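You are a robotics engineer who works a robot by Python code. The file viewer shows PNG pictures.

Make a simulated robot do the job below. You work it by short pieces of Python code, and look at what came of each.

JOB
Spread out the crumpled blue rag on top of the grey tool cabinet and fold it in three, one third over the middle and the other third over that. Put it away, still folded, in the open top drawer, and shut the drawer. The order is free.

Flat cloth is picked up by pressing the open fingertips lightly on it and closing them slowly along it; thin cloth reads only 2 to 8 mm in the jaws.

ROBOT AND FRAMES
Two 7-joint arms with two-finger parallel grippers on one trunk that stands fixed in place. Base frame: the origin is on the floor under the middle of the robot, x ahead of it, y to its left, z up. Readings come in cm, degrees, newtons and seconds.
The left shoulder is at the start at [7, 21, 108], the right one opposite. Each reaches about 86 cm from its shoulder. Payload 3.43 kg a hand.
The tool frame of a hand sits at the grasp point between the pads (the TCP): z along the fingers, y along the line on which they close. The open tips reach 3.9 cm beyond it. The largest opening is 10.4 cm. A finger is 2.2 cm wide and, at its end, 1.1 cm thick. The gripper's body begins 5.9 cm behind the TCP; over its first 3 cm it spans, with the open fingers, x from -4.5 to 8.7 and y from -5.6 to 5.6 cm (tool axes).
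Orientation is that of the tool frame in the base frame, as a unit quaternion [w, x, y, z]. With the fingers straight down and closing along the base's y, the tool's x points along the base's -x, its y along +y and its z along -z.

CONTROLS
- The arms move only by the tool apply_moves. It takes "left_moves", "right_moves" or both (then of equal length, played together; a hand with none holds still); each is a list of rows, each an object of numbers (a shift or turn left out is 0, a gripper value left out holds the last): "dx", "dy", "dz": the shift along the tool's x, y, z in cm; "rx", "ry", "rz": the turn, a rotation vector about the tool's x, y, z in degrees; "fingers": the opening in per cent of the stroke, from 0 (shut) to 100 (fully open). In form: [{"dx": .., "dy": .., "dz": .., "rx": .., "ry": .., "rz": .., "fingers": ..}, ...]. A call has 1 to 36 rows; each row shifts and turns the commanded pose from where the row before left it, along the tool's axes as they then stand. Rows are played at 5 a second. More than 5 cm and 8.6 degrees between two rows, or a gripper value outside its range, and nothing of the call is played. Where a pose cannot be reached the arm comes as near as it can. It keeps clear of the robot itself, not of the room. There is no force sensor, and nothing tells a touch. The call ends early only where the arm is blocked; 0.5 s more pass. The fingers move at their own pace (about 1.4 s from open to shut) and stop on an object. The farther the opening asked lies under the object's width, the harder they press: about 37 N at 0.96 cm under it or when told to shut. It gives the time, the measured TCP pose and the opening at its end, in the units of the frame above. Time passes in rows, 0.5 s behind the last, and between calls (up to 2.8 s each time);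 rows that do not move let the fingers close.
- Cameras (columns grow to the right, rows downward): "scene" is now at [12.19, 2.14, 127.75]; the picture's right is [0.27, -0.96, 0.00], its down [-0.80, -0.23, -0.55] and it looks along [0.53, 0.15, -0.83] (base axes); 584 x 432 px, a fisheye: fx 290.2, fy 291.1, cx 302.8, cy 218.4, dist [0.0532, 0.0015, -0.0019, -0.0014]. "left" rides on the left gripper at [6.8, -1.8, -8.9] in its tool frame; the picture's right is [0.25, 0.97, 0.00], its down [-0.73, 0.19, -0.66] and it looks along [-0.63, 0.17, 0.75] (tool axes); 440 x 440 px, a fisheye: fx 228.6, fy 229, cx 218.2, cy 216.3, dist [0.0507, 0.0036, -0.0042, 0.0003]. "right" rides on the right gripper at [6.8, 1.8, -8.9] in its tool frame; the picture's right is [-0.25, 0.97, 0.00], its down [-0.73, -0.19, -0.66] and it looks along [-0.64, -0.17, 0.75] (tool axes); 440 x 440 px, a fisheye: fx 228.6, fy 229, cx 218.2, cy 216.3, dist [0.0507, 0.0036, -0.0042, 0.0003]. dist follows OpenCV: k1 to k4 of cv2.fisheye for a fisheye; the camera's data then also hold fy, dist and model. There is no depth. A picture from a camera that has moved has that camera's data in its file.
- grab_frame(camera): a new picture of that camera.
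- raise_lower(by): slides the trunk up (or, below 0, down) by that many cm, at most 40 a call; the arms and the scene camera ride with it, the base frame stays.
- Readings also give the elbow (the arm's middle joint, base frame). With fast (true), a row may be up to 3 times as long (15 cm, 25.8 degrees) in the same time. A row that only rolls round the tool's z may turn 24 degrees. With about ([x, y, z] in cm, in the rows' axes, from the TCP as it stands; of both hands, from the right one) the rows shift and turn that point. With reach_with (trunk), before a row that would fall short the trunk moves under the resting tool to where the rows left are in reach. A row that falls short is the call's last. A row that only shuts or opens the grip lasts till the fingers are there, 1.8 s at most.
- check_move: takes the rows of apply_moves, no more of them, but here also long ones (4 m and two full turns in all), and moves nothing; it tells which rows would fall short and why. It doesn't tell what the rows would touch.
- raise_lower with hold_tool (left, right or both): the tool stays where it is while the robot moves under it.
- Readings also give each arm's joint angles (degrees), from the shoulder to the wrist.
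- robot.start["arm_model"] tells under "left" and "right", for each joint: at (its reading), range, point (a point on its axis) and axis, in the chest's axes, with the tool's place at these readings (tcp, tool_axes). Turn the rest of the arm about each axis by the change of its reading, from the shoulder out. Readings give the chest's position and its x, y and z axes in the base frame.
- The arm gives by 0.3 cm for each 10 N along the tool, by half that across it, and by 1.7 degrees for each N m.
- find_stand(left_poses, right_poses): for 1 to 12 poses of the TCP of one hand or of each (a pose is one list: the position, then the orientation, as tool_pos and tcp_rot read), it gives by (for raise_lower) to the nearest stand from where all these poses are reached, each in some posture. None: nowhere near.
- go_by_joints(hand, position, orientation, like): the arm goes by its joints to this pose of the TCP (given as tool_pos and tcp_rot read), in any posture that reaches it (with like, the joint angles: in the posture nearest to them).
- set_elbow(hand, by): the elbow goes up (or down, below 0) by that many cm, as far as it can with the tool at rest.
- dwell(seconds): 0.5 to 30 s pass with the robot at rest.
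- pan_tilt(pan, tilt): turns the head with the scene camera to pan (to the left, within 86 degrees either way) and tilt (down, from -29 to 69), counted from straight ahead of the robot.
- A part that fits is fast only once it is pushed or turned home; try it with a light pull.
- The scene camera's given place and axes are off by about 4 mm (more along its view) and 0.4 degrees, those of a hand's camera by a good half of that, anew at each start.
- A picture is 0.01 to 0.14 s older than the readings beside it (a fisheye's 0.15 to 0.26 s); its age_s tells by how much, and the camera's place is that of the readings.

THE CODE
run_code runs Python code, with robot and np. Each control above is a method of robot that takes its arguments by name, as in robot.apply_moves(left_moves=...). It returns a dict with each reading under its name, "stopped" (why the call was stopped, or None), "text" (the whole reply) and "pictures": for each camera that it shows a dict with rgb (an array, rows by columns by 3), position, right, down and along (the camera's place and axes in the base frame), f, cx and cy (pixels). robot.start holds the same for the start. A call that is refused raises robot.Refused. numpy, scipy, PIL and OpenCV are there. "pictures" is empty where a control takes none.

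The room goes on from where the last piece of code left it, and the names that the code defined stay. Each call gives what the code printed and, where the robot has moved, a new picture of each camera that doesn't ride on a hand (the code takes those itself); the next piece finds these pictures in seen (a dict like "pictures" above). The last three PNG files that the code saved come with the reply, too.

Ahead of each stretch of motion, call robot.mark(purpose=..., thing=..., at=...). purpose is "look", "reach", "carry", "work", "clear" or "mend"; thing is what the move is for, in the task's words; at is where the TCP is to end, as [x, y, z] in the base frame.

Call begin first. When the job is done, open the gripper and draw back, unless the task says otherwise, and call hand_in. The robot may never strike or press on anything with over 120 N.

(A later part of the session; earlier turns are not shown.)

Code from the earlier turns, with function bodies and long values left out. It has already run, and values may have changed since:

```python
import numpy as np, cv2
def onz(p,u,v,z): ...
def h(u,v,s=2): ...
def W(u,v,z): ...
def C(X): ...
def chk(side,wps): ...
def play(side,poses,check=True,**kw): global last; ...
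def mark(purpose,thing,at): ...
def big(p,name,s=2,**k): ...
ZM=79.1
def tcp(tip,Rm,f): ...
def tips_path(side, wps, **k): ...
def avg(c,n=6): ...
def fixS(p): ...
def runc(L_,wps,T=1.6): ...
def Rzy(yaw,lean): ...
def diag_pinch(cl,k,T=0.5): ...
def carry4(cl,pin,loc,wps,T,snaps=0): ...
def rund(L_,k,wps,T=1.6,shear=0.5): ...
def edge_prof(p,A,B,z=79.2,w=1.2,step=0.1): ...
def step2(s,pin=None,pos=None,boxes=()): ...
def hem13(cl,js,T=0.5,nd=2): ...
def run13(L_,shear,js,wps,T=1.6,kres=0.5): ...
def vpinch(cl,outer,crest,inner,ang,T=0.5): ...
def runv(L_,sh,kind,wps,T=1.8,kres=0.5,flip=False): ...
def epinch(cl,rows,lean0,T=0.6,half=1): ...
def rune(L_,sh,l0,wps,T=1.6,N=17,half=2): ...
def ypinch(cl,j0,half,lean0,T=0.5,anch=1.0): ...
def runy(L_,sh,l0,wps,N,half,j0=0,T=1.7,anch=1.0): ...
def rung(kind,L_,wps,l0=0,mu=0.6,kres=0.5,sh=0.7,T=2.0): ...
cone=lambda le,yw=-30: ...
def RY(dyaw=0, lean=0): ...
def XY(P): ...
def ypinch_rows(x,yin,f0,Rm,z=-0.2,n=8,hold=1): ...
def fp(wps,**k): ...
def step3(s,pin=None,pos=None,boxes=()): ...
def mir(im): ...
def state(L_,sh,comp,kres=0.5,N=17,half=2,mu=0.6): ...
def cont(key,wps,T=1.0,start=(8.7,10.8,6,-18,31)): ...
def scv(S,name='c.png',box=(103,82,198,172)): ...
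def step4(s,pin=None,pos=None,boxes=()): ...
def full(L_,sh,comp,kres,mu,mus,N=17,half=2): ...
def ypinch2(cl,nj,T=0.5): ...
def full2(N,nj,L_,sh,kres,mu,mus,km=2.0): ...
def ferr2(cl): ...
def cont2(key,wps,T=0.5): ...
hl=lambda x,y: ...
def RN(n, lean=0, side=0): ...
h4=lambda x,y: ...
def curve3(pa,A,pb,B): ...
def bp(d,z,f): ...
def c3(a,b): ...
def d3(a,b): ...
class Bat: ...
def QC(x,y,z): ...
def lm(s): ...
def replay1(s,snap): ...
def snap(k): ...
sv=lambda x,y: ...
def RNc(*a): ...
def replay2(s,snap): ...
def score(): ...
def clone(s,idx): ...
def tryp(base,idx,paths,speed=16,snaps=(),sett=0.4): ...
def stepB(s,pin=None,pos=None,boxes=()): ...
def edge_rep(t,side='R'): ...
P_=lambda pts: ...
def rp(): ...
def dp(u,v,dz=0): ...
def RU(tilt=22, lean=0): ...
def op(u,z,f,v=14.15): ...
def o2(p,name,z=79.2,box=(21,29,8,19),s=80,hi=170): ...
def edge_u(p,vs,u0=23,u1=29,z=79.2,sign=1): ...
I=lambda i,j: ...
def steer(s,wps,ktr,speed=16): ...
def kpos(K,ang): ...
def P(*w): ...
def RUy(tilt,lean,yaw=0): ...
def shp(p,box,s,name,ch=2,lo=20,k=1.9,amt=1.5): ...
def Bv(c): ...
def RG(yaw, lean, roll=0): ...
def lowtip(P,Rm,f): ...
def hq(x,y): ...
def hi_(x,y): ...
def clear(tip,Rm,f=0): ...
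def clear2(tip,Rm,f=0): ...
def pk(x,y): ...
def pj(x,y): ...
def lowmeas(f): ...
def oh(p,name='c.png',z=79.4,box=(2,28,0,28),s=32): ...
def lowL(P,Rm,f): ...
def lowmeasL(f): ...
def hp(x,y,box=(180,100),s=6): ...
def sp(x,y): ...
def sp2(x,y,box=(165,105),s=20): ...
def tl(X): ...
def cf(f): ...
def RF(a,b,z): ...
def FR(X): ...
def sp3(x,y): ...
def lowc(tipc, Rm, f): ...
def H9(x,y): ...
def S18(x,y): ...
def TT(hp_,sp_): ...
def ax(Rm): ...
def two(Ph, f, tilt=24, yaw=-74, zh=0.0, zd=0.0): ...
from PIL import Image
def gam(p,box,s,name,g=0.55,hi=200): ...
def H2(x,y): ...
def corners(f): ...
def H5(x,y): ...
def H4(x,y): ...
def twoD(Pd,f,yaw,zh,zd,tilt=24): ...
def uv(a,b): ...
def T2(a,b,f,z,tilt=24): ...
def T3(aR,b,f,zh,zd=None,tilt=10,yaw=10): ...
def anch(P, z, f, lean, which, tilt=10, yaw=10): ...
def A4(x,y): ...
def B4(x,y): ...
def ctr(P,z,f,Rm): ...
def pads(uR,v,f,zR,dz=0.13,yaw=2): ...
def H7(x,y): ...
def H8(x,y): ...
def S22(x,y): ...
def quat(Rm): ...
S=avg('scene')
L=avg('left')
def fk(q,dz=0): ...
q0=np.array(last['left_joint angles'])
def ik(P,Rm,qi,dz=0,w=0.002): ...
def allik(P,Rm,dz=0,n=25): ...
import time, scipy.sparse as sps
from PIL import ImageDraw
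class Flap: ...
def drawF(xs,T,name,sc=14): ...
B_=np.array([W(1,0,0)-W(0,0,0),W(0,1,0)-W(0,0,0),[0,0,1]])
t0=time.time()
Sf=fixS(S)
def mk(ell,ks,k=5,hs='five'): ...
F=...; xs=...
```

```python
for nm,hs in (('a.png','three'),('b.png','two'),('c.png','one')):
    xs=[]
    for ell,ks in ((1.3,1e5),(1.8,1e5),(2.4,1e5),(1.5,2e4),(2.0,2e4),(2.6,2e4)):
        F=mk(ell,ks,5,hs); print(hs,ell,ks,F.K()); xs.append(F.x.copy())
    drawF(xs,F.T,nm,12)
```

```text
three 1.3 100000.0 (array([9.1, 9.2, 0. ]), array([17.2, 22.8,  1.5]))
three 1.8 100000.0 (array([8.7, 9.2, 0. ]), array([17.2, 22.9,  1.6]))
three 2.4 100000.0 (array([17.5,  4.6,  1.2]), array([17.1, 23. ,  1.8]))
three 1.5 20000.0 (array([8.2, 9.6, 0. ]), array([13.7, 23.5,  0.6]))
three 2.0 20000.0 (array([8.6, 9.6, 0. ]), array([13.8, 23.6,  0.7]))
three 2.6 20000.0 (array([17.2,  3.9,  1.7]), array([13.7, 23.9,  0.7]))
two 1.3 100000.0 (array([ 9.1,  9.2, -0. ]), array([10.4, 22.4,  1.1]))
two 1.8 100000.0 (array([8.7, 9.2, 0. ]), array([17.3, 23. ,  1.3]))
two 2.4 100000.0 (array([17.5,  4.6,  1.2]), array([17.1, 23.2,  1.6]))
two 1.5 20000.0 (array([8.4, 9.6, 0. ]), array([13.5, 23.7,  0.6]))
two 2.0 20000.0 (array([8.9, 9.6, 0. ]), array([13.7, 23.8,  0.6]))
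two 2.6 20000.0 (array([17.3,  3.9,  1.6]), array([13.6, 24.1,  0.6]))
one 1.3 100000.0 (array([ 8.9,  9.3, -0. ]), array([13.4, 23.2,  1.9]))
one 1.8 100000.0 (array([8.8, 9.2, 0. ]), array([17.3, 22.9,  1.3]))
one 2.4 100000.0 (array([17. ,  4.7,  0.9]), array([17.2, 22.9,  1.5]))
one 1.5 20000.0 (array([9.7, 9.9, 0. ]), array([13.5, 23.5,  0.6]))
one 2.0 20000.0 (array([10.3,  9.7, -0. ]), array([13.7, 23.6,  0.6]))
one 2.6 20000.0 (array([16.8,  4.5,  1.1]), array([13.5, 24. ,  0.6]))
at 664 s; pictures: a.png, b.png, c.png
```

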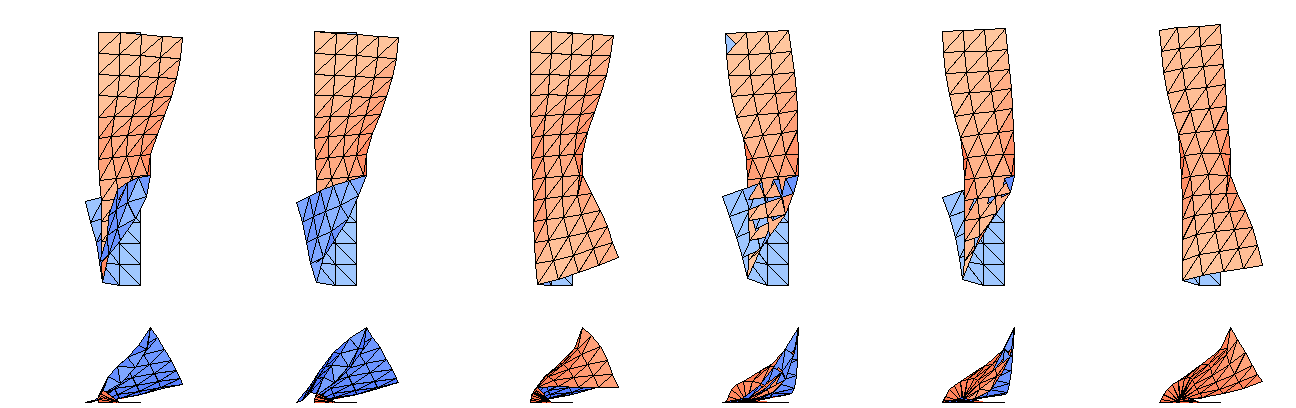

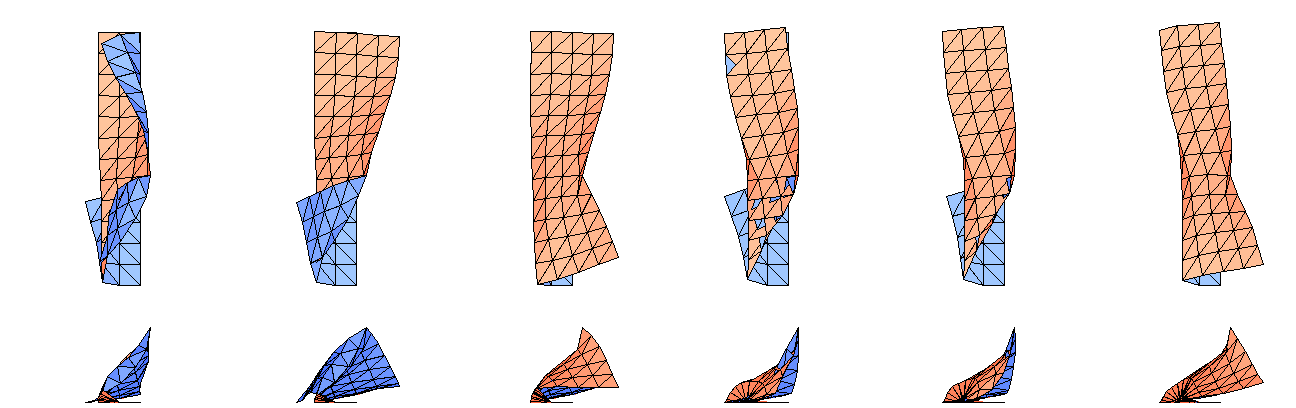

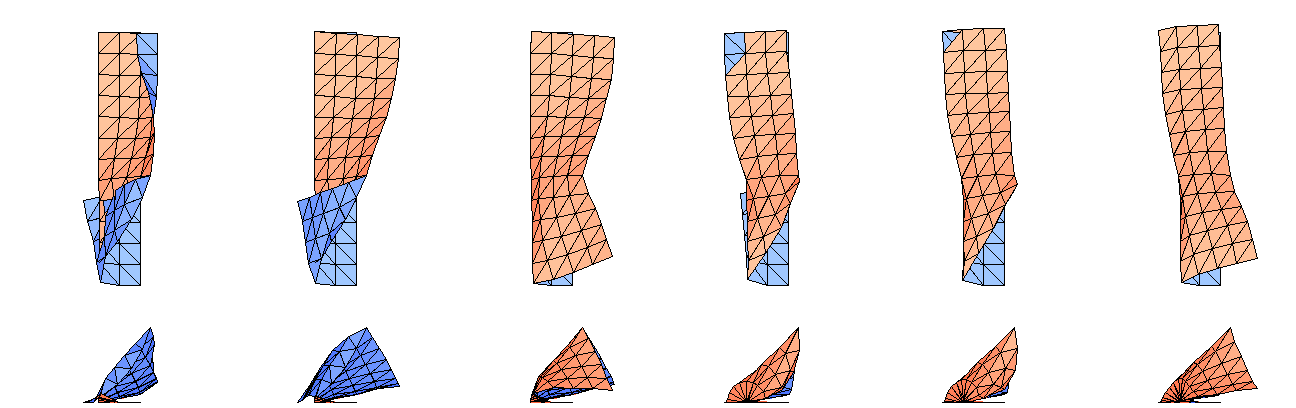

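```python
from scipy.spatial import cKDTree
import copy
class Rag(Flap):
    def __init__(s,ell=1.2,ks=1e5,mu=0.35,muc=0.9,H=10.2,v0=2.2):
        Flap.__init__(s,ell,ks,13,mu,muc,H,v0); n=169
        s.Dp=sps.csr_matrix(s.D); s.DT=sps.csr_matrix(s.D.T); s.Qs=sps.csr_matrix(s.Q)
        prof={7:(H+5.28,0),8:(H+6.9,0.65),9:(H+5.28,1.3),10:(H+3.65,0.7),11:(H+1.95,0.25),12:(H+0.2,0.2)}
        for i,(u,z) in prof.items(): s.x[i*13:(i+1)*13,0]=u; s.x[i*13:(i+1)*13,2]=z
        M=np.vstack([np.eye(n),np.abs(s.D)/2]); s.M=sps.csr_matrix(M); s.MT=sps.csr_matrix(M.T)
        P0=M@s.X0; c0=s.X0[s.T].mean(1); s.ok=np.linalg.norm(P0[:,None]-c0[None],axis=2)>2.0
        s.cnt=0; s.hc=0.18; s.dt=min(0.001,0.45/np.sqrt(ks+3e4)); s.caps=[]
    def broad(s):
        P=s.M@s.x; c=s.x[s.T].mean(1); d2=((P[:,None]-c[None])**2).sum(2); i,j=np.nonzero((d2<1.6**2)&s.ok)
        t=s.T[j]; nn=np.cross(s.x[t[:,1]]-s.x[t[:,0]],s.x[t[:,2]]-s.x[t[:,0]]); nn/=np.linalg.norm(nn,axis=1)[:,None]
        d=((P[i]-s.x[t[:,0]])*nn).sum(1); b=s.bary(P[i],t); k=(np.abs(d)<0.6)&(b.min(1)>-0.3)
        s.pi,s.pt,s.sg=i[k],t[k],np.sign(d[k])
    def bary(s,p,t):
        a=s.x[t[:,0]]; e1=s.x[t[:,1]]-a; e2=s.x[t[:,2]]-a; w=p-a
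        d=lambda p,q:np.einsum('ij,ij->i',p,q)
        A,B,Cc,D_,E_=d(e1,e1),d(e1,e2),d(e2,e2),d(w,e1),d(w,e2); den=A*Cc-B*B
        b1=(Cc*D_-B*E_)/den; b2=(A*E_-B*D_)/den; return np.c_[1-b1-b2,b1,b2]
    def step(s,hx=None,damp=10):
        dt=s.dt
        if s.cnt%12==0: s.broad()
        s.cnt+=1
        d=s.Dp@s.x; l=np.sqrt(np.einsum('ij,ij->i',d,d)); e=d/l[:,None]
        dv=np.einsum('ij,ij->i',s.Dp@s.v,e)
        f=-(s.DT@(e*(s.ks*(l-s.L0)+50*dv)[:,None]))-s.Qs@s.x; f[:,2]-=981
        P=s.M@s.x; PV=s.M@s.v; FP=np.zeros_like(P)
        if len(s.pi):
            t=s.pt; p=P[s.pi]; a=s.x[t[:,0]]; e1=s.x[t[:,1]]-a; e2=s.x[t[:,2]]-a
            nn=e1[:,[1,2,0]]*e2[:,[2,0,1]]-e1[:,[2,0,1]]*e2[:,[1,2,0]]; nn*=(s.sg/np.sqrt(np.einsum('ij,ij->i',nn,nn)))[:,None]
            dd=np.einsum('ij,ij->i',p-a,nn); k=np.nonzero((dd<s.hc)&(dd>-0.15))[0]
            if len(k):
                b=s.bary(p[k],t[k]); m=b.min(1)>-0.02; k=k[m]; b=b[m]
                if len(k):
                    tk=t[k]; n_=nn[k]; vr=PV[s.pi[k]]-np.einsum('ij,ijk->ik',b,s.v[tk]); vn=np.einsum('ij,ij->i',vr,n_)
                    N=np.maximum(2.5e4*(s.hc-dd[k])-20*vn,0); vt=vr-vn[:,None]*n_; sv=np.linalg.norm(vt,axis=1)+1e-9
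                    Fc=N[:,None]*n_-vt*(np.minimum(s.muc*N,130*sv)/sv)[:,None]
                    np.add.at(FP,s.pi[k],Fc); np.add.at(f,tk.ravel(),-(b[:,:,None]*Fc[:,None,:]).reshape(-1,3))
        for (A,Bq,r,vel,mu) in s.caps:
            ab=Bq-A; tt=np.clip((P-A)@ab/(ab@ab),0,1); w=P-A-tt[:,None]*ab; dist=np.linalg.norm(w,axis=1); k=np.nonzero(dist<r)[0]
            if len(k):
                n_=w[k]/dist[k,None]; vr=PV[k]-vel; vn=(vr*n_).sum(1); N=np.maximum(5e4*(r-dist[k])-30*vn,0); vt=vr-vn[:,None]*n_; sv=np.linalg.norm(vt,axis=1)+1e-9
                FP[k]+=N[:,None]*n_-vt*(np.minimum(mu*N,300*sv)/sv)[:,None]
        f+=s.MT@FP
        s.v+=dt*f; s.v*=1-damp*dt
        pen=-(s.x[:,2]+dt*s.v[:,2]); c=pen>0
        dvn=pen[c]/dt; s.v[c,2]+=dvn; vt=np.linalg.norm(s.v[c,:2],axis=1)+1e-9; s.v[c,:2]*=np.maximum(0,1-s.mu*dvn/vt)[:,None]
        if hx is not None: s.v[s.held]=(hx-s.x[s.held])/dt
        s.x+=dt*s.v
    def sethold(s,k=5,hs='five'):
        ix=s.ix
        s.held={'five':[ix(0,k-1),ix(0,k),ix(0,k+1),ix(1,k),ix(1,k-1)],'two':[ix(0,k),ix(1,k)],'three':[ix(0,k),ix(0,k+1),ix(1,k)],'one':[ix(0,k)]}[hs]
        s.loc=s.X0[s.held]-s.X0[ix(0,k)]-[0.9,0,0]
WAY0=[(4.06,11,0,0,-90,0),(4.6,11,1.0,0,-45,0),(7,11.2,4.2,0,-25,0),(10,11.4,5.6,0,0,0),(14.4,11.4,5.6,0,8,0)]
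def mk2(ell,ks,hs='five',k=5,**kw):
    F=Rag(ell,ks,**kw); F.settle(0.4,False); F.prof=F.x[6::13][7:,[0,2]].round(1).tolist(); F.sethold(k,hs); F.move(WAY0,0.6); F.settle(0.4); return F
t0=time.time(); xs=[]; FS={}
for ell,ks in ((0.7,1e5),(1.0,1e5),(1.3,1e5),(1.0,2e4),(1.3,2e4),(1.7,2e4)):
    F=mk2(ell,ks,'two'); FS[(ell,ks,'two')]=F; print(ell,ks,F.K(),F.prof,round(time.time()-t0)); xs.append(F.x.copy())
drawF(xs,F.T,'c.png',12)
```

```text
0.7 100000.0 (array([9. , 9.3, 0. ]), array([10.7, 22. ,  0.4])) [[15.5, -0.0], [17.3, -0.0], [15.5, 0.3], [13.8, 0.2], [12.0, 0.2], [10.3, 0.2]] 5
1.0 100000.0 (array([9. , 9.3, 0. ]), array([10.7, 22. ,  0.3])) [[15.5, -0.0], [17.3, -0.0], [15.5, 0.3], [13.8, 0.2], [12.0, 0.2], [10.3, 0.2]] 10
1.3 100000.0 (array([ 9. ,  9.3, -0. ]), array([13.3, 23.5,  2.1])) [[15.5, 0.0], [17.2, -0.0], [15.5, 0.3], [13.8, 0.2], [12.0, 0.2], [10.3, 0.2]] 15
1.0 20000.0 (array([ 8.4, 10.4,  0. ]), array([ 9.9, 23.1,  1.4])) [[15.5, -0.0], [17.3, -0.0], [15.6, 0.3], [13.8, 0.2], [12.1, 0.2], [10.3, 0.2]] 20
1.3 20000.0 (array([8.5, 9.8, 0. ]), array([13.7, 23.3,  0.3])) [[15.5, 0.0], [17.3, -0.0], [15.6, 0.3], [13.8, 0.2], [12.1, 0.2], [10.3, 0.2]] 25
1.7 20000.0 (array([8.3, 9.7, 0. ]), array([13.7, 23.5,  0.3])) [[15.5, 0.0], [17.2, 0.0], [15.6, 0.3], [13.8, 0.2], [12.1, 0.2], [10.3, 0.2]] 30
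at 664 s; pictures: c.png
```

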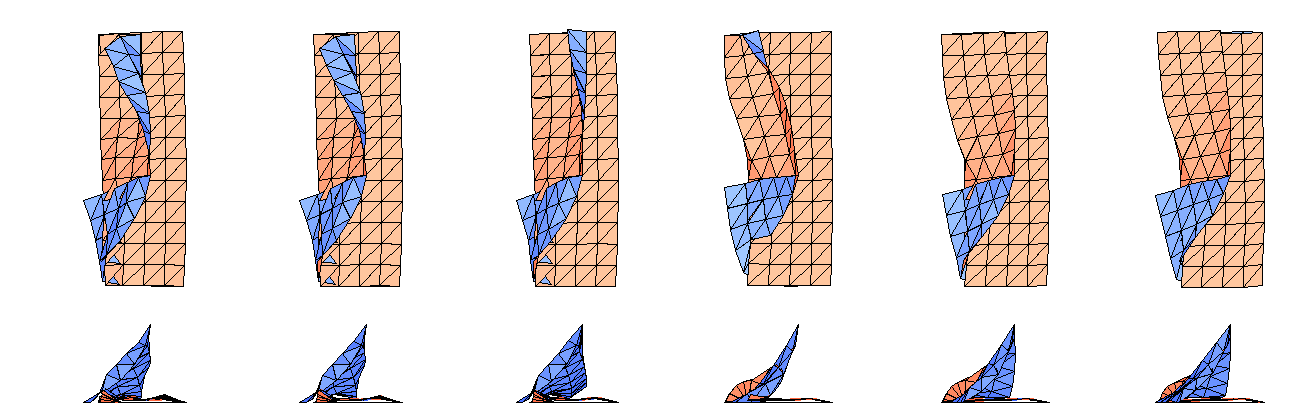

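```python
def cr(a,b): return a[:,[1,2,0]]*b[:,[2,0,1]]-a[:,[2,0,1]]*b[:,[1,2,0]]
dt_=lambda p,q:np.einsum('ij,ij->i',p,q)
class Bend:
    def __init__(s,F,ell,diag=1.0):
        ed={}
        for t in F.T:
            for k in range(3): ed.setdefault(tuple(sorted((t[k],t[(k+1)%3]))),[]).append(t[(k+2)%3])
        s.I=np.array([[o[0],o[1],e[0],e[1]] for e,o in ed.items() if len(o)==2]); a=F.a
        L=np.linalg.norm(F.X0[s.I[:,2]]-F.X0[s.I[:,3]],axis=1); s.k=ell**3*981/(a*a)*L*L/(a*a)*np.where(L>2,diag,1)
        m=len(s.I); s.Sm=sps.csr_matrix((np.ones(4*m),(s.I.T.ravel(),np.arange(4*m))),shape=(169,4*m))
    def __matmul__(s,x):
        x1,x2,x3,x4=[x[s.I[:,k]] for k in range(4)]; E=x4-x3; l=np.sqrt(dt_(E,E))
        N1=cr(x1-x3,x1-x4); N2=cr(x2-x4,x2-x3); a1=dt_(N1,N1); a2=dt_(N2,N2)
        th=np.arctan2(dt_(cr(N1,N2),E)/l,dt_(N1,N2)); n1=N1/a1[:,None]; n2=N2/a2[:,None]
        u1=l[:,None]*n1; u2=l[:,None]*n2
        u3=(dt_(x1-x4,E)/l)[:,None]*n1+(dt_(x2-x4,E)/l)[:,None]*n2; u4=-u1-u2-u3
        c=-(s.k*th)[:,None]
        return s.Sm@np.vstack([c*u1,c*u2,c*u3,c*u4])
def mk3(ell,ks,hs='five',k=5,diag=1.0,way=None,**kw):
    F=Rag(ell,ks,**kw); F.Qs=Bend(F,ell,diag); F.settle(0.4,False); F.prof=F.x[6::13][7:,[0,2]].round(1).tolist(); F.sethold(k,hs); F.move(way or WAY0,0.6); F.settle(0.4); return F
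F=Rag(1,1e5); b=Bend(F,1.0); x=F.X0.copy(); x[84,2]=0.1; print((b@x)[84],(F.Qs@x)[84])
t0=time.time(); xs=[]; FS={}
for ell,ks in ((0.6,1e5),(0.9,1e5),(1.2,1e5),(0.9,2e4),(1.2,2e4),(1.5,2e4)):
    F=mk3(ell,ks,'two'); FS[(ell,ks,'two')]=F; print(ell,ks,F.K(),F.prof,round(time.time()-t0)); xs.append(F.x.copy())
drawF(xs,F.T,'c.png',12)
```

```text
[-3.33066907e-15  1.37667655e-14  2.43625529e+02] [-1.18234311e-11 -3.86535248e-12  2.45374585e+02]
0.6 100000.0 (array([9. , 9.3, 0. ]), array([10.7, 21.9,  0.3])) [[15.5, 0.0], [17.3, 0.0], [15.5, 0.3], [13.8, 0.2], [12.0, 0.2], [10.3, 0.2]] 6
0.9 100000.0 (array([9. , 9.3, 0. ]), array([10.8, 22. ,  0.5])) [[15.5, 0.0], [17.3, 0.0], [15.5, 0.3], [13.8, 0.2], [12.0, 0.2], [10.3, 0.2]] 12
1.2 100000.0 (array([ 9.1,  9.2, -0. ]), array([14.4, 23.8,  2.2])) [[15.5, 0.0], [17.3, 0.0], [15.5, 0.4], [13.8, 0.2], [12.0, 0.2], [10.3, 0.2]] 18
0.9 20000.0 (array([8.5, 9.8, 0. ]), array([13.5, 23.4,  0.3])) [[15.5, 0.0], [17.3, -0.0], [15.6, 0.3], [13.8, 0.2], [12.1, 0.2], [10.3, 0.2]] 24
1.2 20000.0 (array([8.4, 9.8, 0. ]), array([ 4.8, 18.9,  0. ])) [[15.5, -0.0], [17.3, -0.0], [15.6, 0.3], [13.8, 0.2], [12.1, 0.2], [10.3, 0.2]] 30
1.5 20000.0 (array([8.1, 9.7, 0. ]), array([13.7, 23.5,  0.3])) [[15.5, 0.0], [17.2, 0.0], [15.6, 0.6], [13.9, 0.2], [12.1, 0.2], [10.4, 0.2]] 36
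at 664 s; pictures: c.png
```

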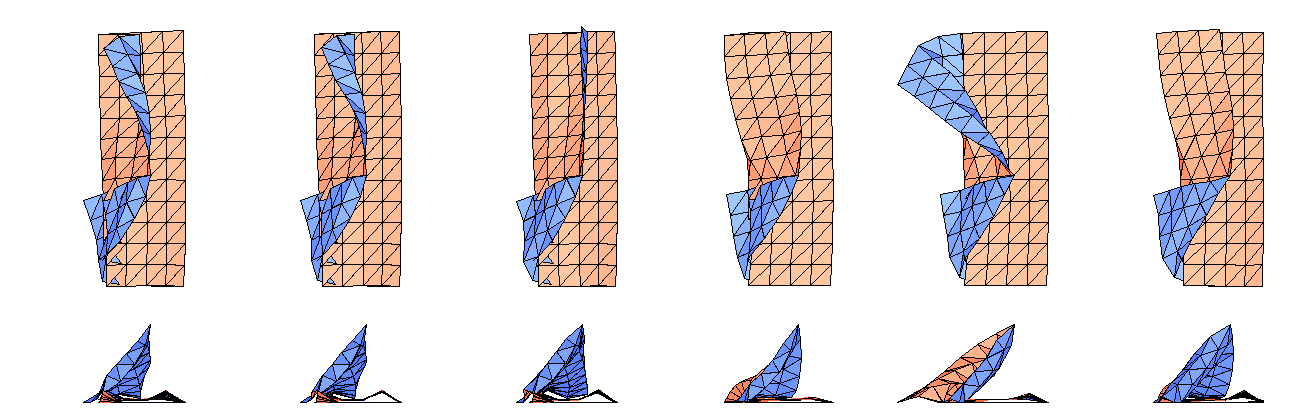

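```python
t0=time.time()
WAY1=[(4.06,11,0,0,-90,0),(4.6,11,1.0,0,-45,0),(6.5,11.2,4.2,0,-35,0),(9.5,11.4,6.3,0,-15,0),(14.4,11.4,5.6,0,8,0)]
for nm,hs in (('b.png','one'),('c.png','two')):
    xs=[]
    for ell,ks in ((1.5,1e5),(1.8,1e5),(2.1,1e5),(1.5,1e4),(1.8,2e4),(2.1,1e4)):
        F=mk3(ell,ks,hs,way=WAY1,mu=0.5); FS[(ell,ks,hs)]=F; print(ell,ks,F.K(),F.prof,round(time.time()-t0)); xs.append(F.x.copy())
    drawF(xs,F.T,nm,12)
```

```text
1.5 100000.0 (array([9.5, 9. , 0. ]), array([16.7, 22.4,  0.1])) [[15.5, 0.0], [17.2, -0.0], [15.6, 0.6], [13.9, 0.2], [12.1, 0.2], [10.3, 0.2]] 6
1.8 100000.0 (array([8.5, 8.4, 1.4]), array([16.8, 22.5,  0.6])) [[15.5, 0.0], [17.2, 0.0], [15.7, 0.8], [14.0, 0.4], [12.2, 0.2], [10.5, 0.2]] 10
2.1 100000.0 (array([17.7,  5.1,  1.4]), array([15.8, 23. ,  1.2])) [[15.5, 0.0], [17.2, 0.5], [15.7, 1.5], [14.0, 0.9], [12.4, 0.3], [10.6, 0.2]] 15
1.5 10000.0 (array([7.7, 9.7, 0. ]), array([11.1, 24.1,  0.2])) [[15.5, 0.0], [17.2, -0.0], [15.6, 0.6], [13.9, 0.2], [12.1, 0.2], [10.4, 0.2]] 20
1.8 20000.0 (array([8.6, 9.5, 0. ]), array([13.6, 23.6,  0.2])) [[15.5, 0.0], [17.2, -0.0], [15.7, 0.9], [14.0, 0.4], [12.2, 0.2], [10.5, 0.2]] 24
2.1 10000.0 (array([11.4,  3.3,  3.5]), array([ 5.6, 23.5,  2.8])) [[15.5, 0.0], [17.1, 0.4], [15.9, 1.4], [14.1, 0.9], [12.4, 0.3], [10.6, 0.2]] 29
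1.5 100000.0 (array([ 9.2,  9. , -0. ]), array([17.3, 22.4,  0.3])) [[15.5, 0.0], [17.2, -0.0], [15.6, 0.6], [13.9, 0.2], [12.1, 0.2], [10.3, 0.2]] 35
1.8 100000.0 (array([8.9, 8.5, 0.6]), array([16.9, 22.7,  0.6])) [[15.5, 0.0], [17.2, 0.0], [15.7, 0.8], [14.0, 0.4], [12.2, 0.2], [10.5, 0.2]] 39
2.1 100000.0 (array([9. , 4.8, 5.3]), array([16.3, 23.1,  1.2])) [[15.5, 0.0], [17.2, 0.5], [15.7, 1.5], [14.0, 0.9], [12.4, 0.3], [10.6, 0.2]] 43
1.5 10000.0 (array([7.5, 9.6, 0. ]), array([11.6, 24.1,  0.2])) [[15.5, 0.0], [17.2, -0.0], [15.6, 0.6], [13.9, 0.2], [12.1, 0.2], [10.4, 0.2]] 48
1.8 20000.0 (array([8.3, 9.7, 0. ]), array([13.6, 23.7,  0.1])) [[15.5, 0.0], [17.2, -0.0], [15.7, 0.9], [14.0, 0.4], [12.2, 0.2], [10.5, 0.2]] 53
2.1 10000.0 (array([ 7.1, 10.3,  0. ]), array([ 8. , 24. ,  2.5])) [[15.5, 0.0], [17.1, 0.4], [15.9, 1.4], [14.1, 0.9], [12.4, 0.3], [10.6, 0.2]] 57
at 664 s; pictures: b.png, c.png
```

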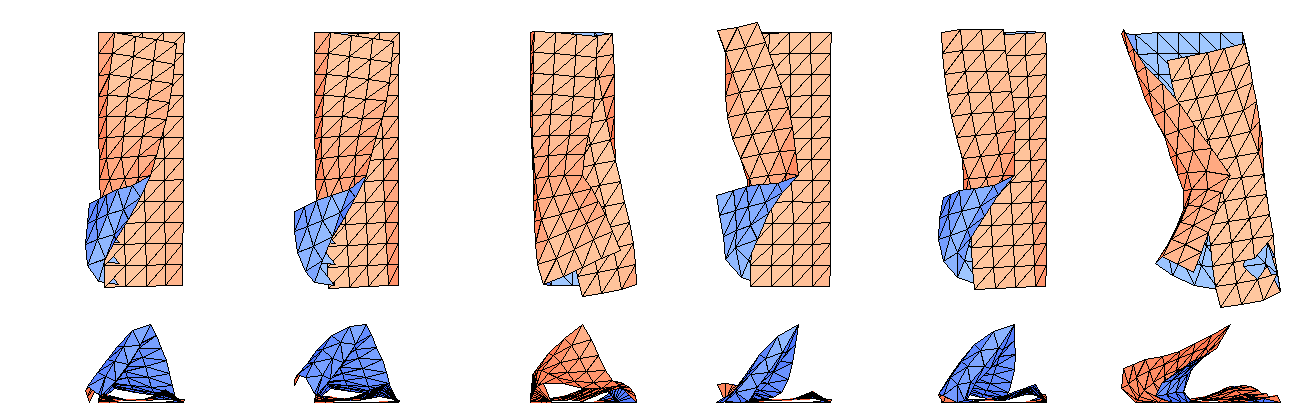

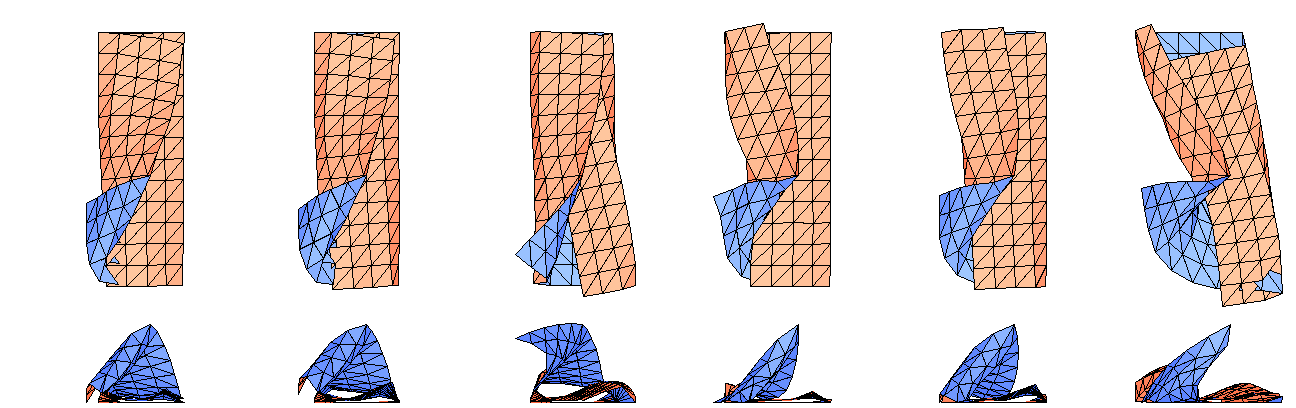

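```python
def force_to(F,targets,T=0.5):
    h0=list(F.held); loc=F.loc; hx=F.x[h0].copy(); ids=list(targets); x0=F.x[ids].copy(); x1=np.array([targets[i] for i in ids],float)
    F.held=h0+ids; n=int(T/F.dt)
    for i in range(n): F.step(np.vstack([hx,x0+(x1-x0)*(i+1)/n]))
    F.held=h0
def mk4(ell,ks,hs,mu=0.5,k=5):
    F=Rag(ell,ks,mu=mu); F.Qs=Bend(F,ell); F.settle(0.3,False); F.sethold(k,hs)
    F.move(WAY1[:3],0.5); h0=list(F.held); K3=F.ix(0,12); x0=F.x[K3].copy(); tg=[x0,np.array([6.0,20,0.6]),np.array([8.0,19.5,0.8])]
    for a_,b_,ta,tb in zip(WAY1[2:-1],WAY1[3:],tg[:-1],tg[1:]):
        n=int(0.6/F.dt); F.held=h0; ha=F.hx(a_[:3],*a_[3:]); hb=F.hx(b_[:3],*b_[3:]); F.held=h0+[K3]
        for i in range(n): t=(i+1)/n; F.step(np.vstack([ha+(hb-ha)*t,ta+(tb-ta)*t]))
    F.held=h0; F.settle(0.7); return F
t0=time.time(); ST={}
for nm,hs in (('b.png','five'),('c.png','two')):
    xs=[]
    for ell,ks in ((1.5,1e5),(1.8,1e5),(1.6,5e4),(1.8,5e4),(1.9,3e4),(1.7,3e5)):
        F=mk4(ell,ks,hs); ST[(ell,ks,hs)]=F; print(ell,ks,F.K(),round(time.time()-t0)); xs.append(F.x.copy())
    drawF(xs,F.T,nm,12)
```

```text
1.5 100000.0 (array([10.5,  8.9,  0.8]), array([17.2, 21.8,  0.4])) 5
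1.8 100000.0 (array([17.7,  5.1,  1.9]), array([16.9, 22.3,  0.7])) 10
1.6 50000.0 (array([10.1,  8.9,  1.1]), array([ 7.1, 21. ,  4.7])) 16
1.8 50000.0 (array([17.9,  4.6,  2.4]), array([16.8, 22.5,  0.6])) 21
1.9 30000.0 (array([17.9,  4.7,  2. ]), array([14.5, 23.1,  0.2])) 26
1.7 300000.0 (array([17.6,  5.3,  1.9]), array([17. , 21.9,  0.7])) 32
1.5 100000.0 (array([9.2, 9. , 0. ]), array([ 6.2, 18.6,  0.7])) 37
1.8 100000.0 (array([8.9, 8.6, 0.7]), array([17. , 22.7,  0.6])) 42
1.6 50000.0 (array([8.9, 9.3, 0. ]), array([ 5.6, 18. ,  0. ])) 47
1.8 50000.0 (array([8.8, 9.1, 0.2]), array([14.7, 23.3,  0.2])) 52
1.9 30000.0 (array([8.6, 9.7, 0. ]), array([13.5, 23.5,  0.1])) 57
1.7 300000.0 (array([9.5, 8.3, 0.3]), array([17. , 22.2,  0.7])) 63
at 664 s; pictures: b.png, c.png
```

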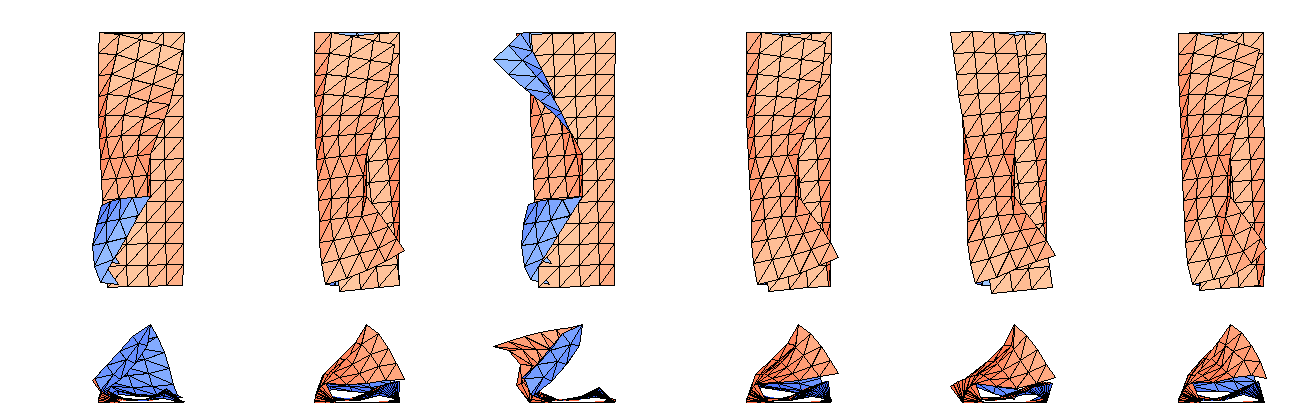

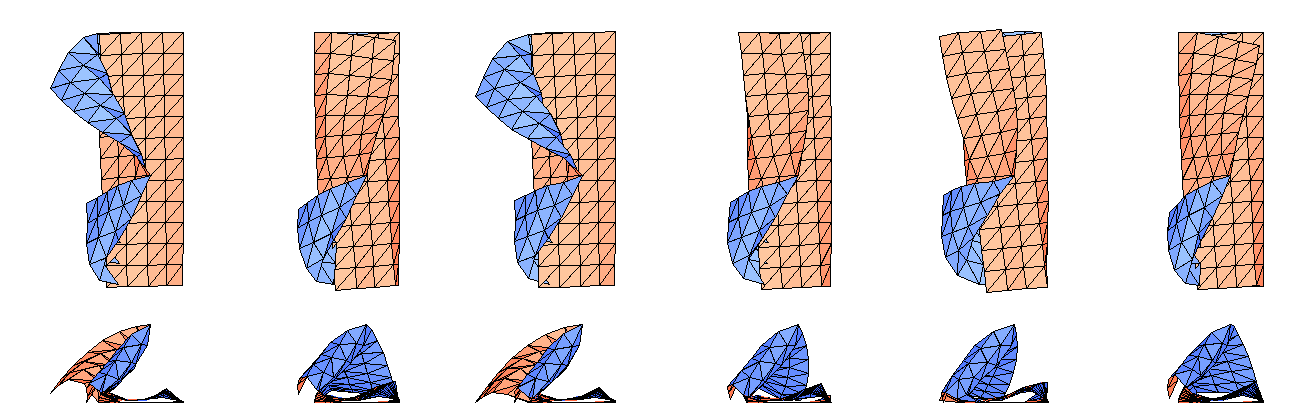

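```python
P0=(14.4,11.4,5.6,0,8,0)
def trial(F0,way,T=0.45):
    F=copy.deepcopy(F0); F.move([P0]+way,T); F.settle(0.3); return F
cands={'A':[(16,11.2,2.2,0,8,0)],
 'B':[(14.4,11.4,5.2,15,24,0),(16,11.2,2.2,15,24,0)],
 'C':[(14.4,11.4,5.6,0,8,32),(16,11.2,2.2,0,8,32)],
 'D':[(14.4,11.4,5.6,0,8,-50),(14.4,11.4,5.6,0,8,32),(16,11.2,2.2,0,8,32)],
 'G':[(19,11.2,4,0,8,0),(19,11.2,2.2,0,8,0)],
 'H':[(13,11.2,8.5,0,8,0),(16,11.2,7,0,8,0),(17,11.2,2.2,0,8,0)]}
t0=time.time()
for nm,key in (('a.png',(1.6,5e4,'five')),('b.png',(1.6,5e4,'two')),('c.png',(1.5,1e5,'two'))):
    xs=[]
    for c,w in cands.items():
        F=trial(ST[key],w); xs.append(F.x.copy()); print(key,c,F.K())
    drawF(xs,F.T,nm,12)
print(time.time()-t0)
```

```text
(1.6, 50000.0, 'five') A (array([12.9,  3.4,  2.5]), array([16.5, 23.5,  0.3]))
(1.6, 50000.0, 'five') B (array([14.9,  2.4,  2.4]), array([16.8, 23.2,  0.3]))
(1.6, 50000.0, 'five') C (array([18. ,  3.3,  0.3]), array([16.7, 23.4,  0.4]))
(1.6, 50000.0, 'five') D (array([18. ,  3.1,  0.5]), array([16.8, 23.4,  0.4]))
(1.6, 50000.0, 'five') G (array([21. ,  3.2,  0. ]), array([18.6, 23.5,  0. ]))
(1.6, 50000.0, 'five') H (array([19.2,  3. ,  0.8]), array([16.8, 23.6,  0.3]))
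(1.6, 50000.0, 'two') A (array([8.3, 9. , 0. ]), array([ 7.2, 18.8,  1.1]))
(1.6, 50000.0, 'two') B (array([8.5, 9. , 0. ]), array([ 7. , 18.3,  1. ]))
(1.6, 50000.0, 'two') C (array([8.3, 9. , 0. ]), array([ 7.3, 18.9,  1.1]))
(1.6, 50000.0, 'two') D (array([8.3, 9. , 0. ]), array([ 7.3, 18.9,  1. ]))
(1.6, 50000.0, 'two') G (array([20. ,  2.4,  2.3]), array([18.3, 23.6,  0. ]))
(1.6, 50000.0, 'two') H (array([11.6, 10.7, -0. ]), array([16.7, 23.7,  0.3]))
(1.5, 100000.0, 'two') A (array([8.5, 8.8, 0. ]), array([16.8, 23.5,  0.4]))
(1.5, 100000.0, 'two') B (array([ 8.7,  8.6, -0. ]), array([14.8, 23.7,  2.9]))
(1.5, 100000.0, 'two') C (array([8.4, 8.8, 0. ]), array([16.9, 23.4,  0.7]))
(1.5, 100000.0, 'two') D (array([8.4, 8.8, 0. ]), array([16.8, 23.4,  0.2]))
(1.5, 100000.0, 'two') G (array([20.9,  3.1,  0. ]), array([20. , 23.1,  0. ]))
(1.5, 100000.0, 'two') H (array([11.6, 10.7, -0. ]), array([17. , 23.6,  0.1]))
41.30445623397827
at 664 s; pictures: a.png, b.png, c.png
```

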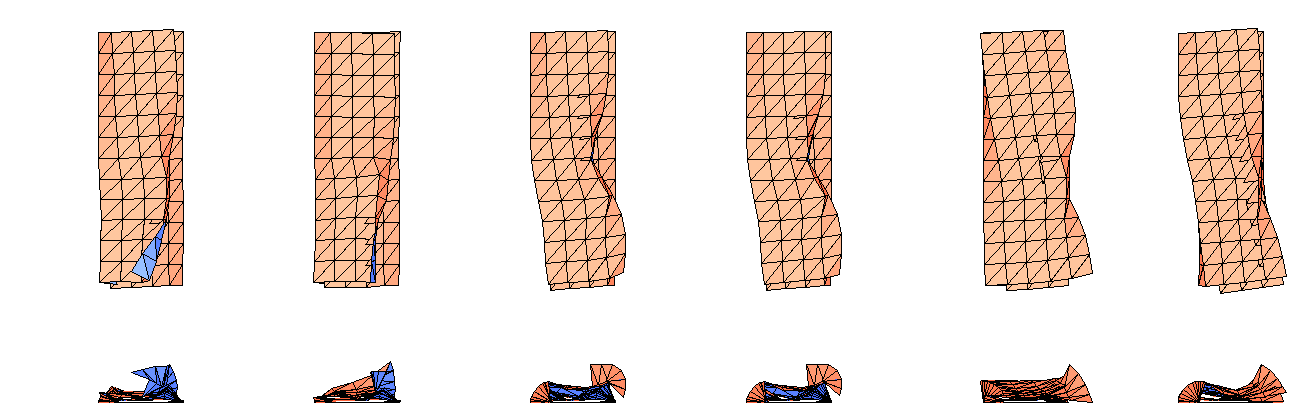

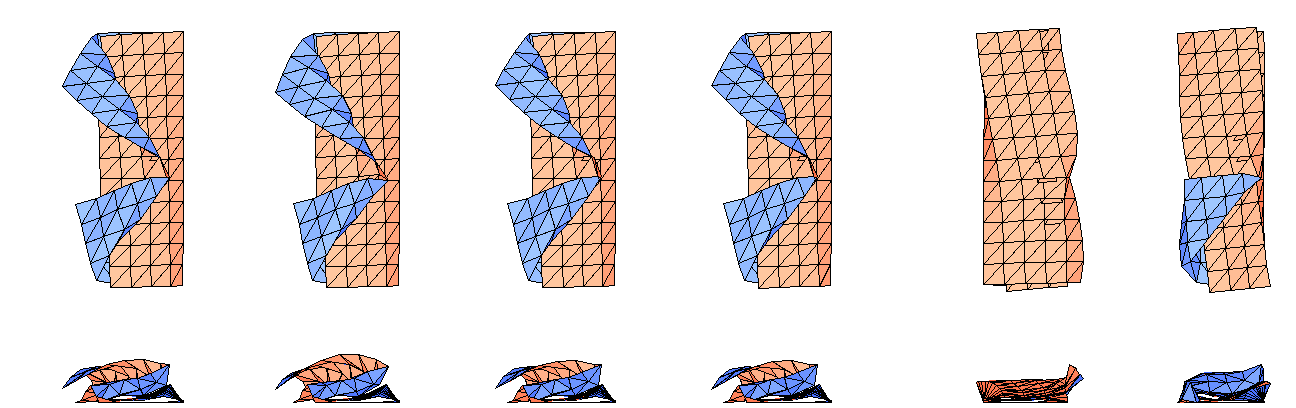

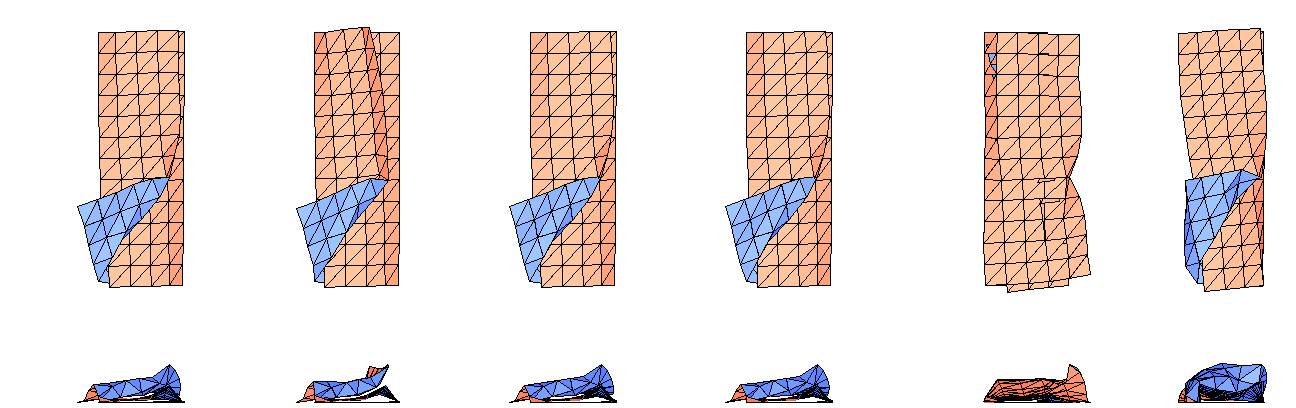

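```python
for u,z in ((16.3,4.2),(17.5,3.5),(19,3.5)):
    for tilt,yaw in ((0,0),(0,25),(5,25),(10,18)):
        lo=None;q=q0.copy()
        for lean in range(-10,30,2):
            Rm=RUy(tilt,lean,yaw); q2,e=ik(tcp(W(u,11.2,ZM+z),Rm,0),Rm,q)
            if e>0.4 and lo is not None: break
            q=q2
            if e<=0.4: lo=lean; ql=q2
        print(u,z,tilt,yaw,lo,ql.round(0))
cands={'a':[(16.3,11.2,4.2,0,4,25),(17.3,11.2,2.2,0,4,25)],
 'b':[(17.5,11.2,4,0,2,25),(17.5,11.2,2.2,0,2,25)],
 'c':[(17.5,9.8,4,0,2,25),(17.5,10.5,2.2,0,2,25)],
 'd':[(17.5,12.5,4,0,2,25),(17.5,11.5,2.2,0,2,25)],
 'e':[(18,11.2,2.0,0,2,25),(18.5,11.2,1.5,0,2,25)],
 'f':[(18.5,11.2,4.0,0,2,10),(16,11.2,4,0,4,10),(16,11.2,1.8,0,4,0)]}
for nm,key in (('a.png',(1.6,5e4,'five')),('b.png',(1.6,5e4,'two')),('c.png',(1.5,1e5,'two'))):
    xs=[]
    for c,w in cands.items():
        F=trial(ST[key],w,0.6); xs.append(F.x.copy()); print(key,c,F.K())
    drawF(xs,F.T,nm,12)
```

```text
16.3 4.2 0 0 6 [-65. 146.  33.  45. -79.  40. 138.]
16.3 4.2 0 25 4 [-65. 146.  30.  44. -77.  46. 162.]
16.3 4.2 5 25 6 [-65. 146.  35.  46. -80.  36. 164.]
16.3 4.2 10 18 10 [-65. 146.  41.  51. -83.  25. 160.]
17.5 3.5 0 0 4 [-65. 146.  32.  46. -75.  42. 142.]
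17.5 3.5 0 25 2 [-65. 146.  31.  46. -74.  44. 166.]
17.5 3.5 5 25 6 [-65. 146.  35.  49. -78.  35. 167.]
17.5 3.5 10 18 10 [-65. 146.  39.  53. -80.  26. 163.]
19 3.5 0 0 2 [-65. 146.  33.  47. -73.  42. 143.]
19 3.5 0 25 0 [-65. 145.  35.  47. -73.  42. 168.]
19 3.5 5 25 4 [-65. 146.  37.  49. -76.  35. 170.]
19 3.5 10 18 6 [-65. 145.  42.  54. -79.  24. 165.]
(1.6, 50000.0, 'five') a (array([20.4,  3.6, -0. ]), array([17. , 23.6,  0.3]))
(1.6, 50000.0, 'five') b (array([20.8,  3.6,  0. ]), array([17.1, 23.6,  0.3]))
(1.6, 50000.0, 'five') c (array([20.3,  2.7, -0. ]), array([17.8, 22.9,  0.2]))
(1.6, 50000.0, 'five') d (array([20.8,  3.9,  0. ]), array([16.9, 23.8,  0.3]))
(1.6, 50000.0, 'five') e (array([21.1,  3.1,  0. ]), array([17.5, 23.8,  0. ]))
(1.6, 50000.0, 'five') f (array([18.3,  3. ,  0.7]), array([16.5, 23.6,  0.4]))
(1.6, 50000.0, 'two') a (array([12.2,  4.2,  1.5]), array([16.8, 23.8,  0.1]))
(1.6, 50000.0, 'two') b (array([19.5,  3.2,  0. ]), array([17. , 23.7,  0.1]))
(1.6, 50000.0, 'two') c (array([17.7,  1.8,  1.5]), array([17.3, 23.3,  0.2]))
(1.6, 50000.0, 'two') d (array([11.8,  5.6,  0.2]), array([16.9, 23.9,  0.1]))
(1.6, 50000.0, 'two') e (array([20.7,  3. ,  0. ]), array([17.3, 23.9,  0.1]))
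(1.6, 50000.0, 'two') f (array([18.4,  2.9,  0.5]), array([16.5, 23.6,  0.3]))
(1.5, 100000.0, 'two') a (array([13.9,  3.2,  2.2]), array([17.1, 23.7,  0.1]))
(1.5, 100000.0, 'two') b (array([13.6,  3.8,  1.1]), array([17.2, 23.7,  0.1]))
(1.5, 100000.0, 'two') c (array([12.2,  4. ,  1.2]), array([20.5, 22.2,  0. ]))
(1.5, 100000.0, 'two') d (array([14.9,  3.7,  0.9]), array([17.1, 23.8,  0. ]))
(1.5, 100000.0, 'two') e (array([20.7,  3. ,  0. ]), array([18.7, 23.6, -0. ]))
(1.5, 100000.0, 'two') f (array([13.4,  3.9,  0.8]), array([16.9, 23.5,  0.4]))
at 664 s; pictures: a.png, b.png, c.png
```

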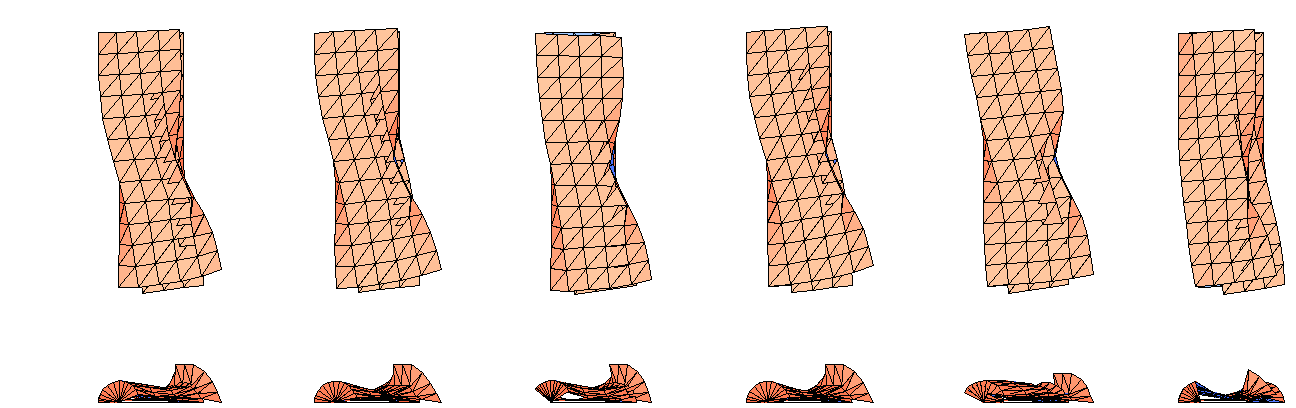

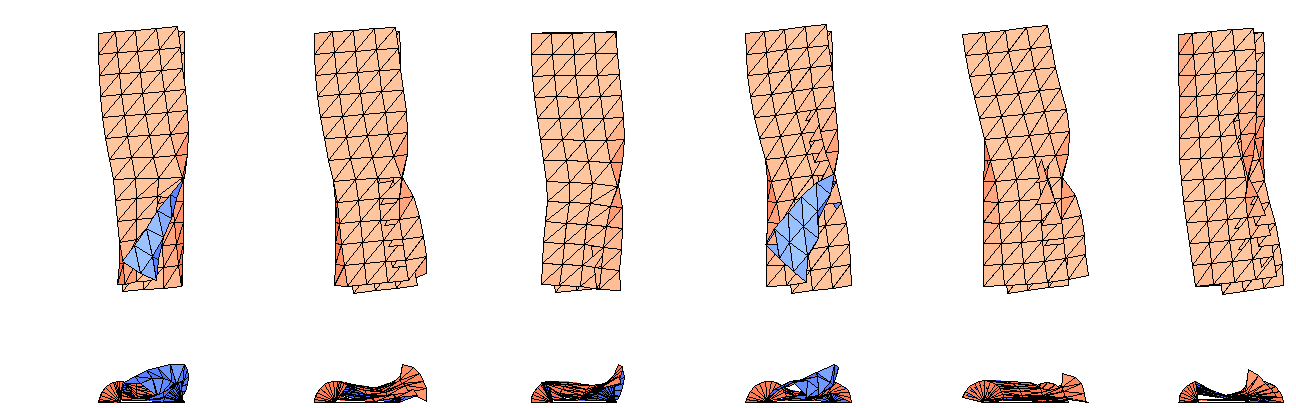

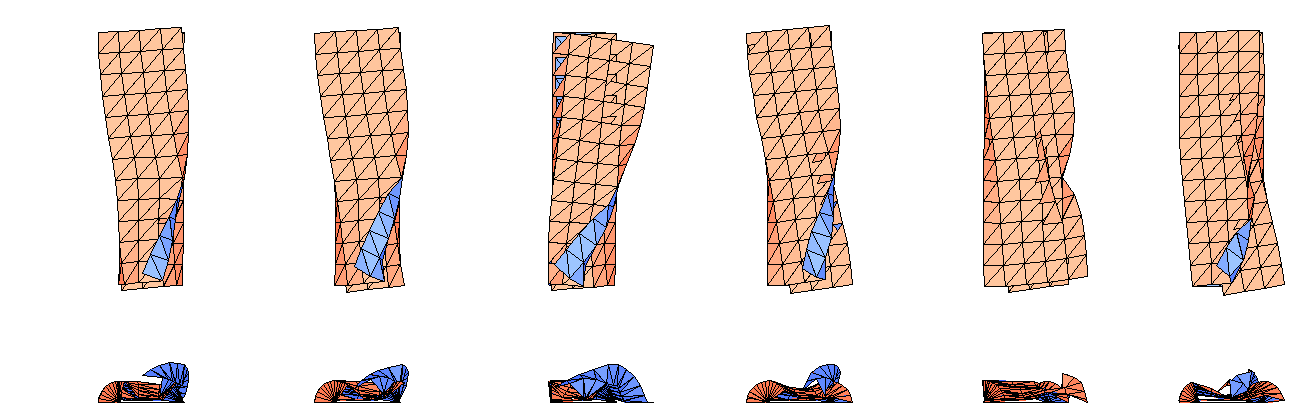

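```python
w=(W(16.0,11.2,ZM+3.4),RUy(0,4,20),0)
print(chk('left',[(tcp(*w),w[1])]))
mark('work','blue rag',tcp(*w))
r=play('left',tips_path('left',[w],nmin=6))
S=avg('scene',4); L=avg('left',4); big(L,'b.png',2); scv(S,'c.png')
```

```text
every row is in reach
t=665.1 left pos [56.43 49.98 84.64] cab [16.16 11.1  84.64] err [-0.1  -0.11 -0.06] aerr 0.6 gap 0.19 q [-63.1, 144.2, 30.0, 50.6, -73.1, 42.4, 162.8] chest z 103.11 stopped None
at 665 s; pictures: scene, b.png, c.png
```

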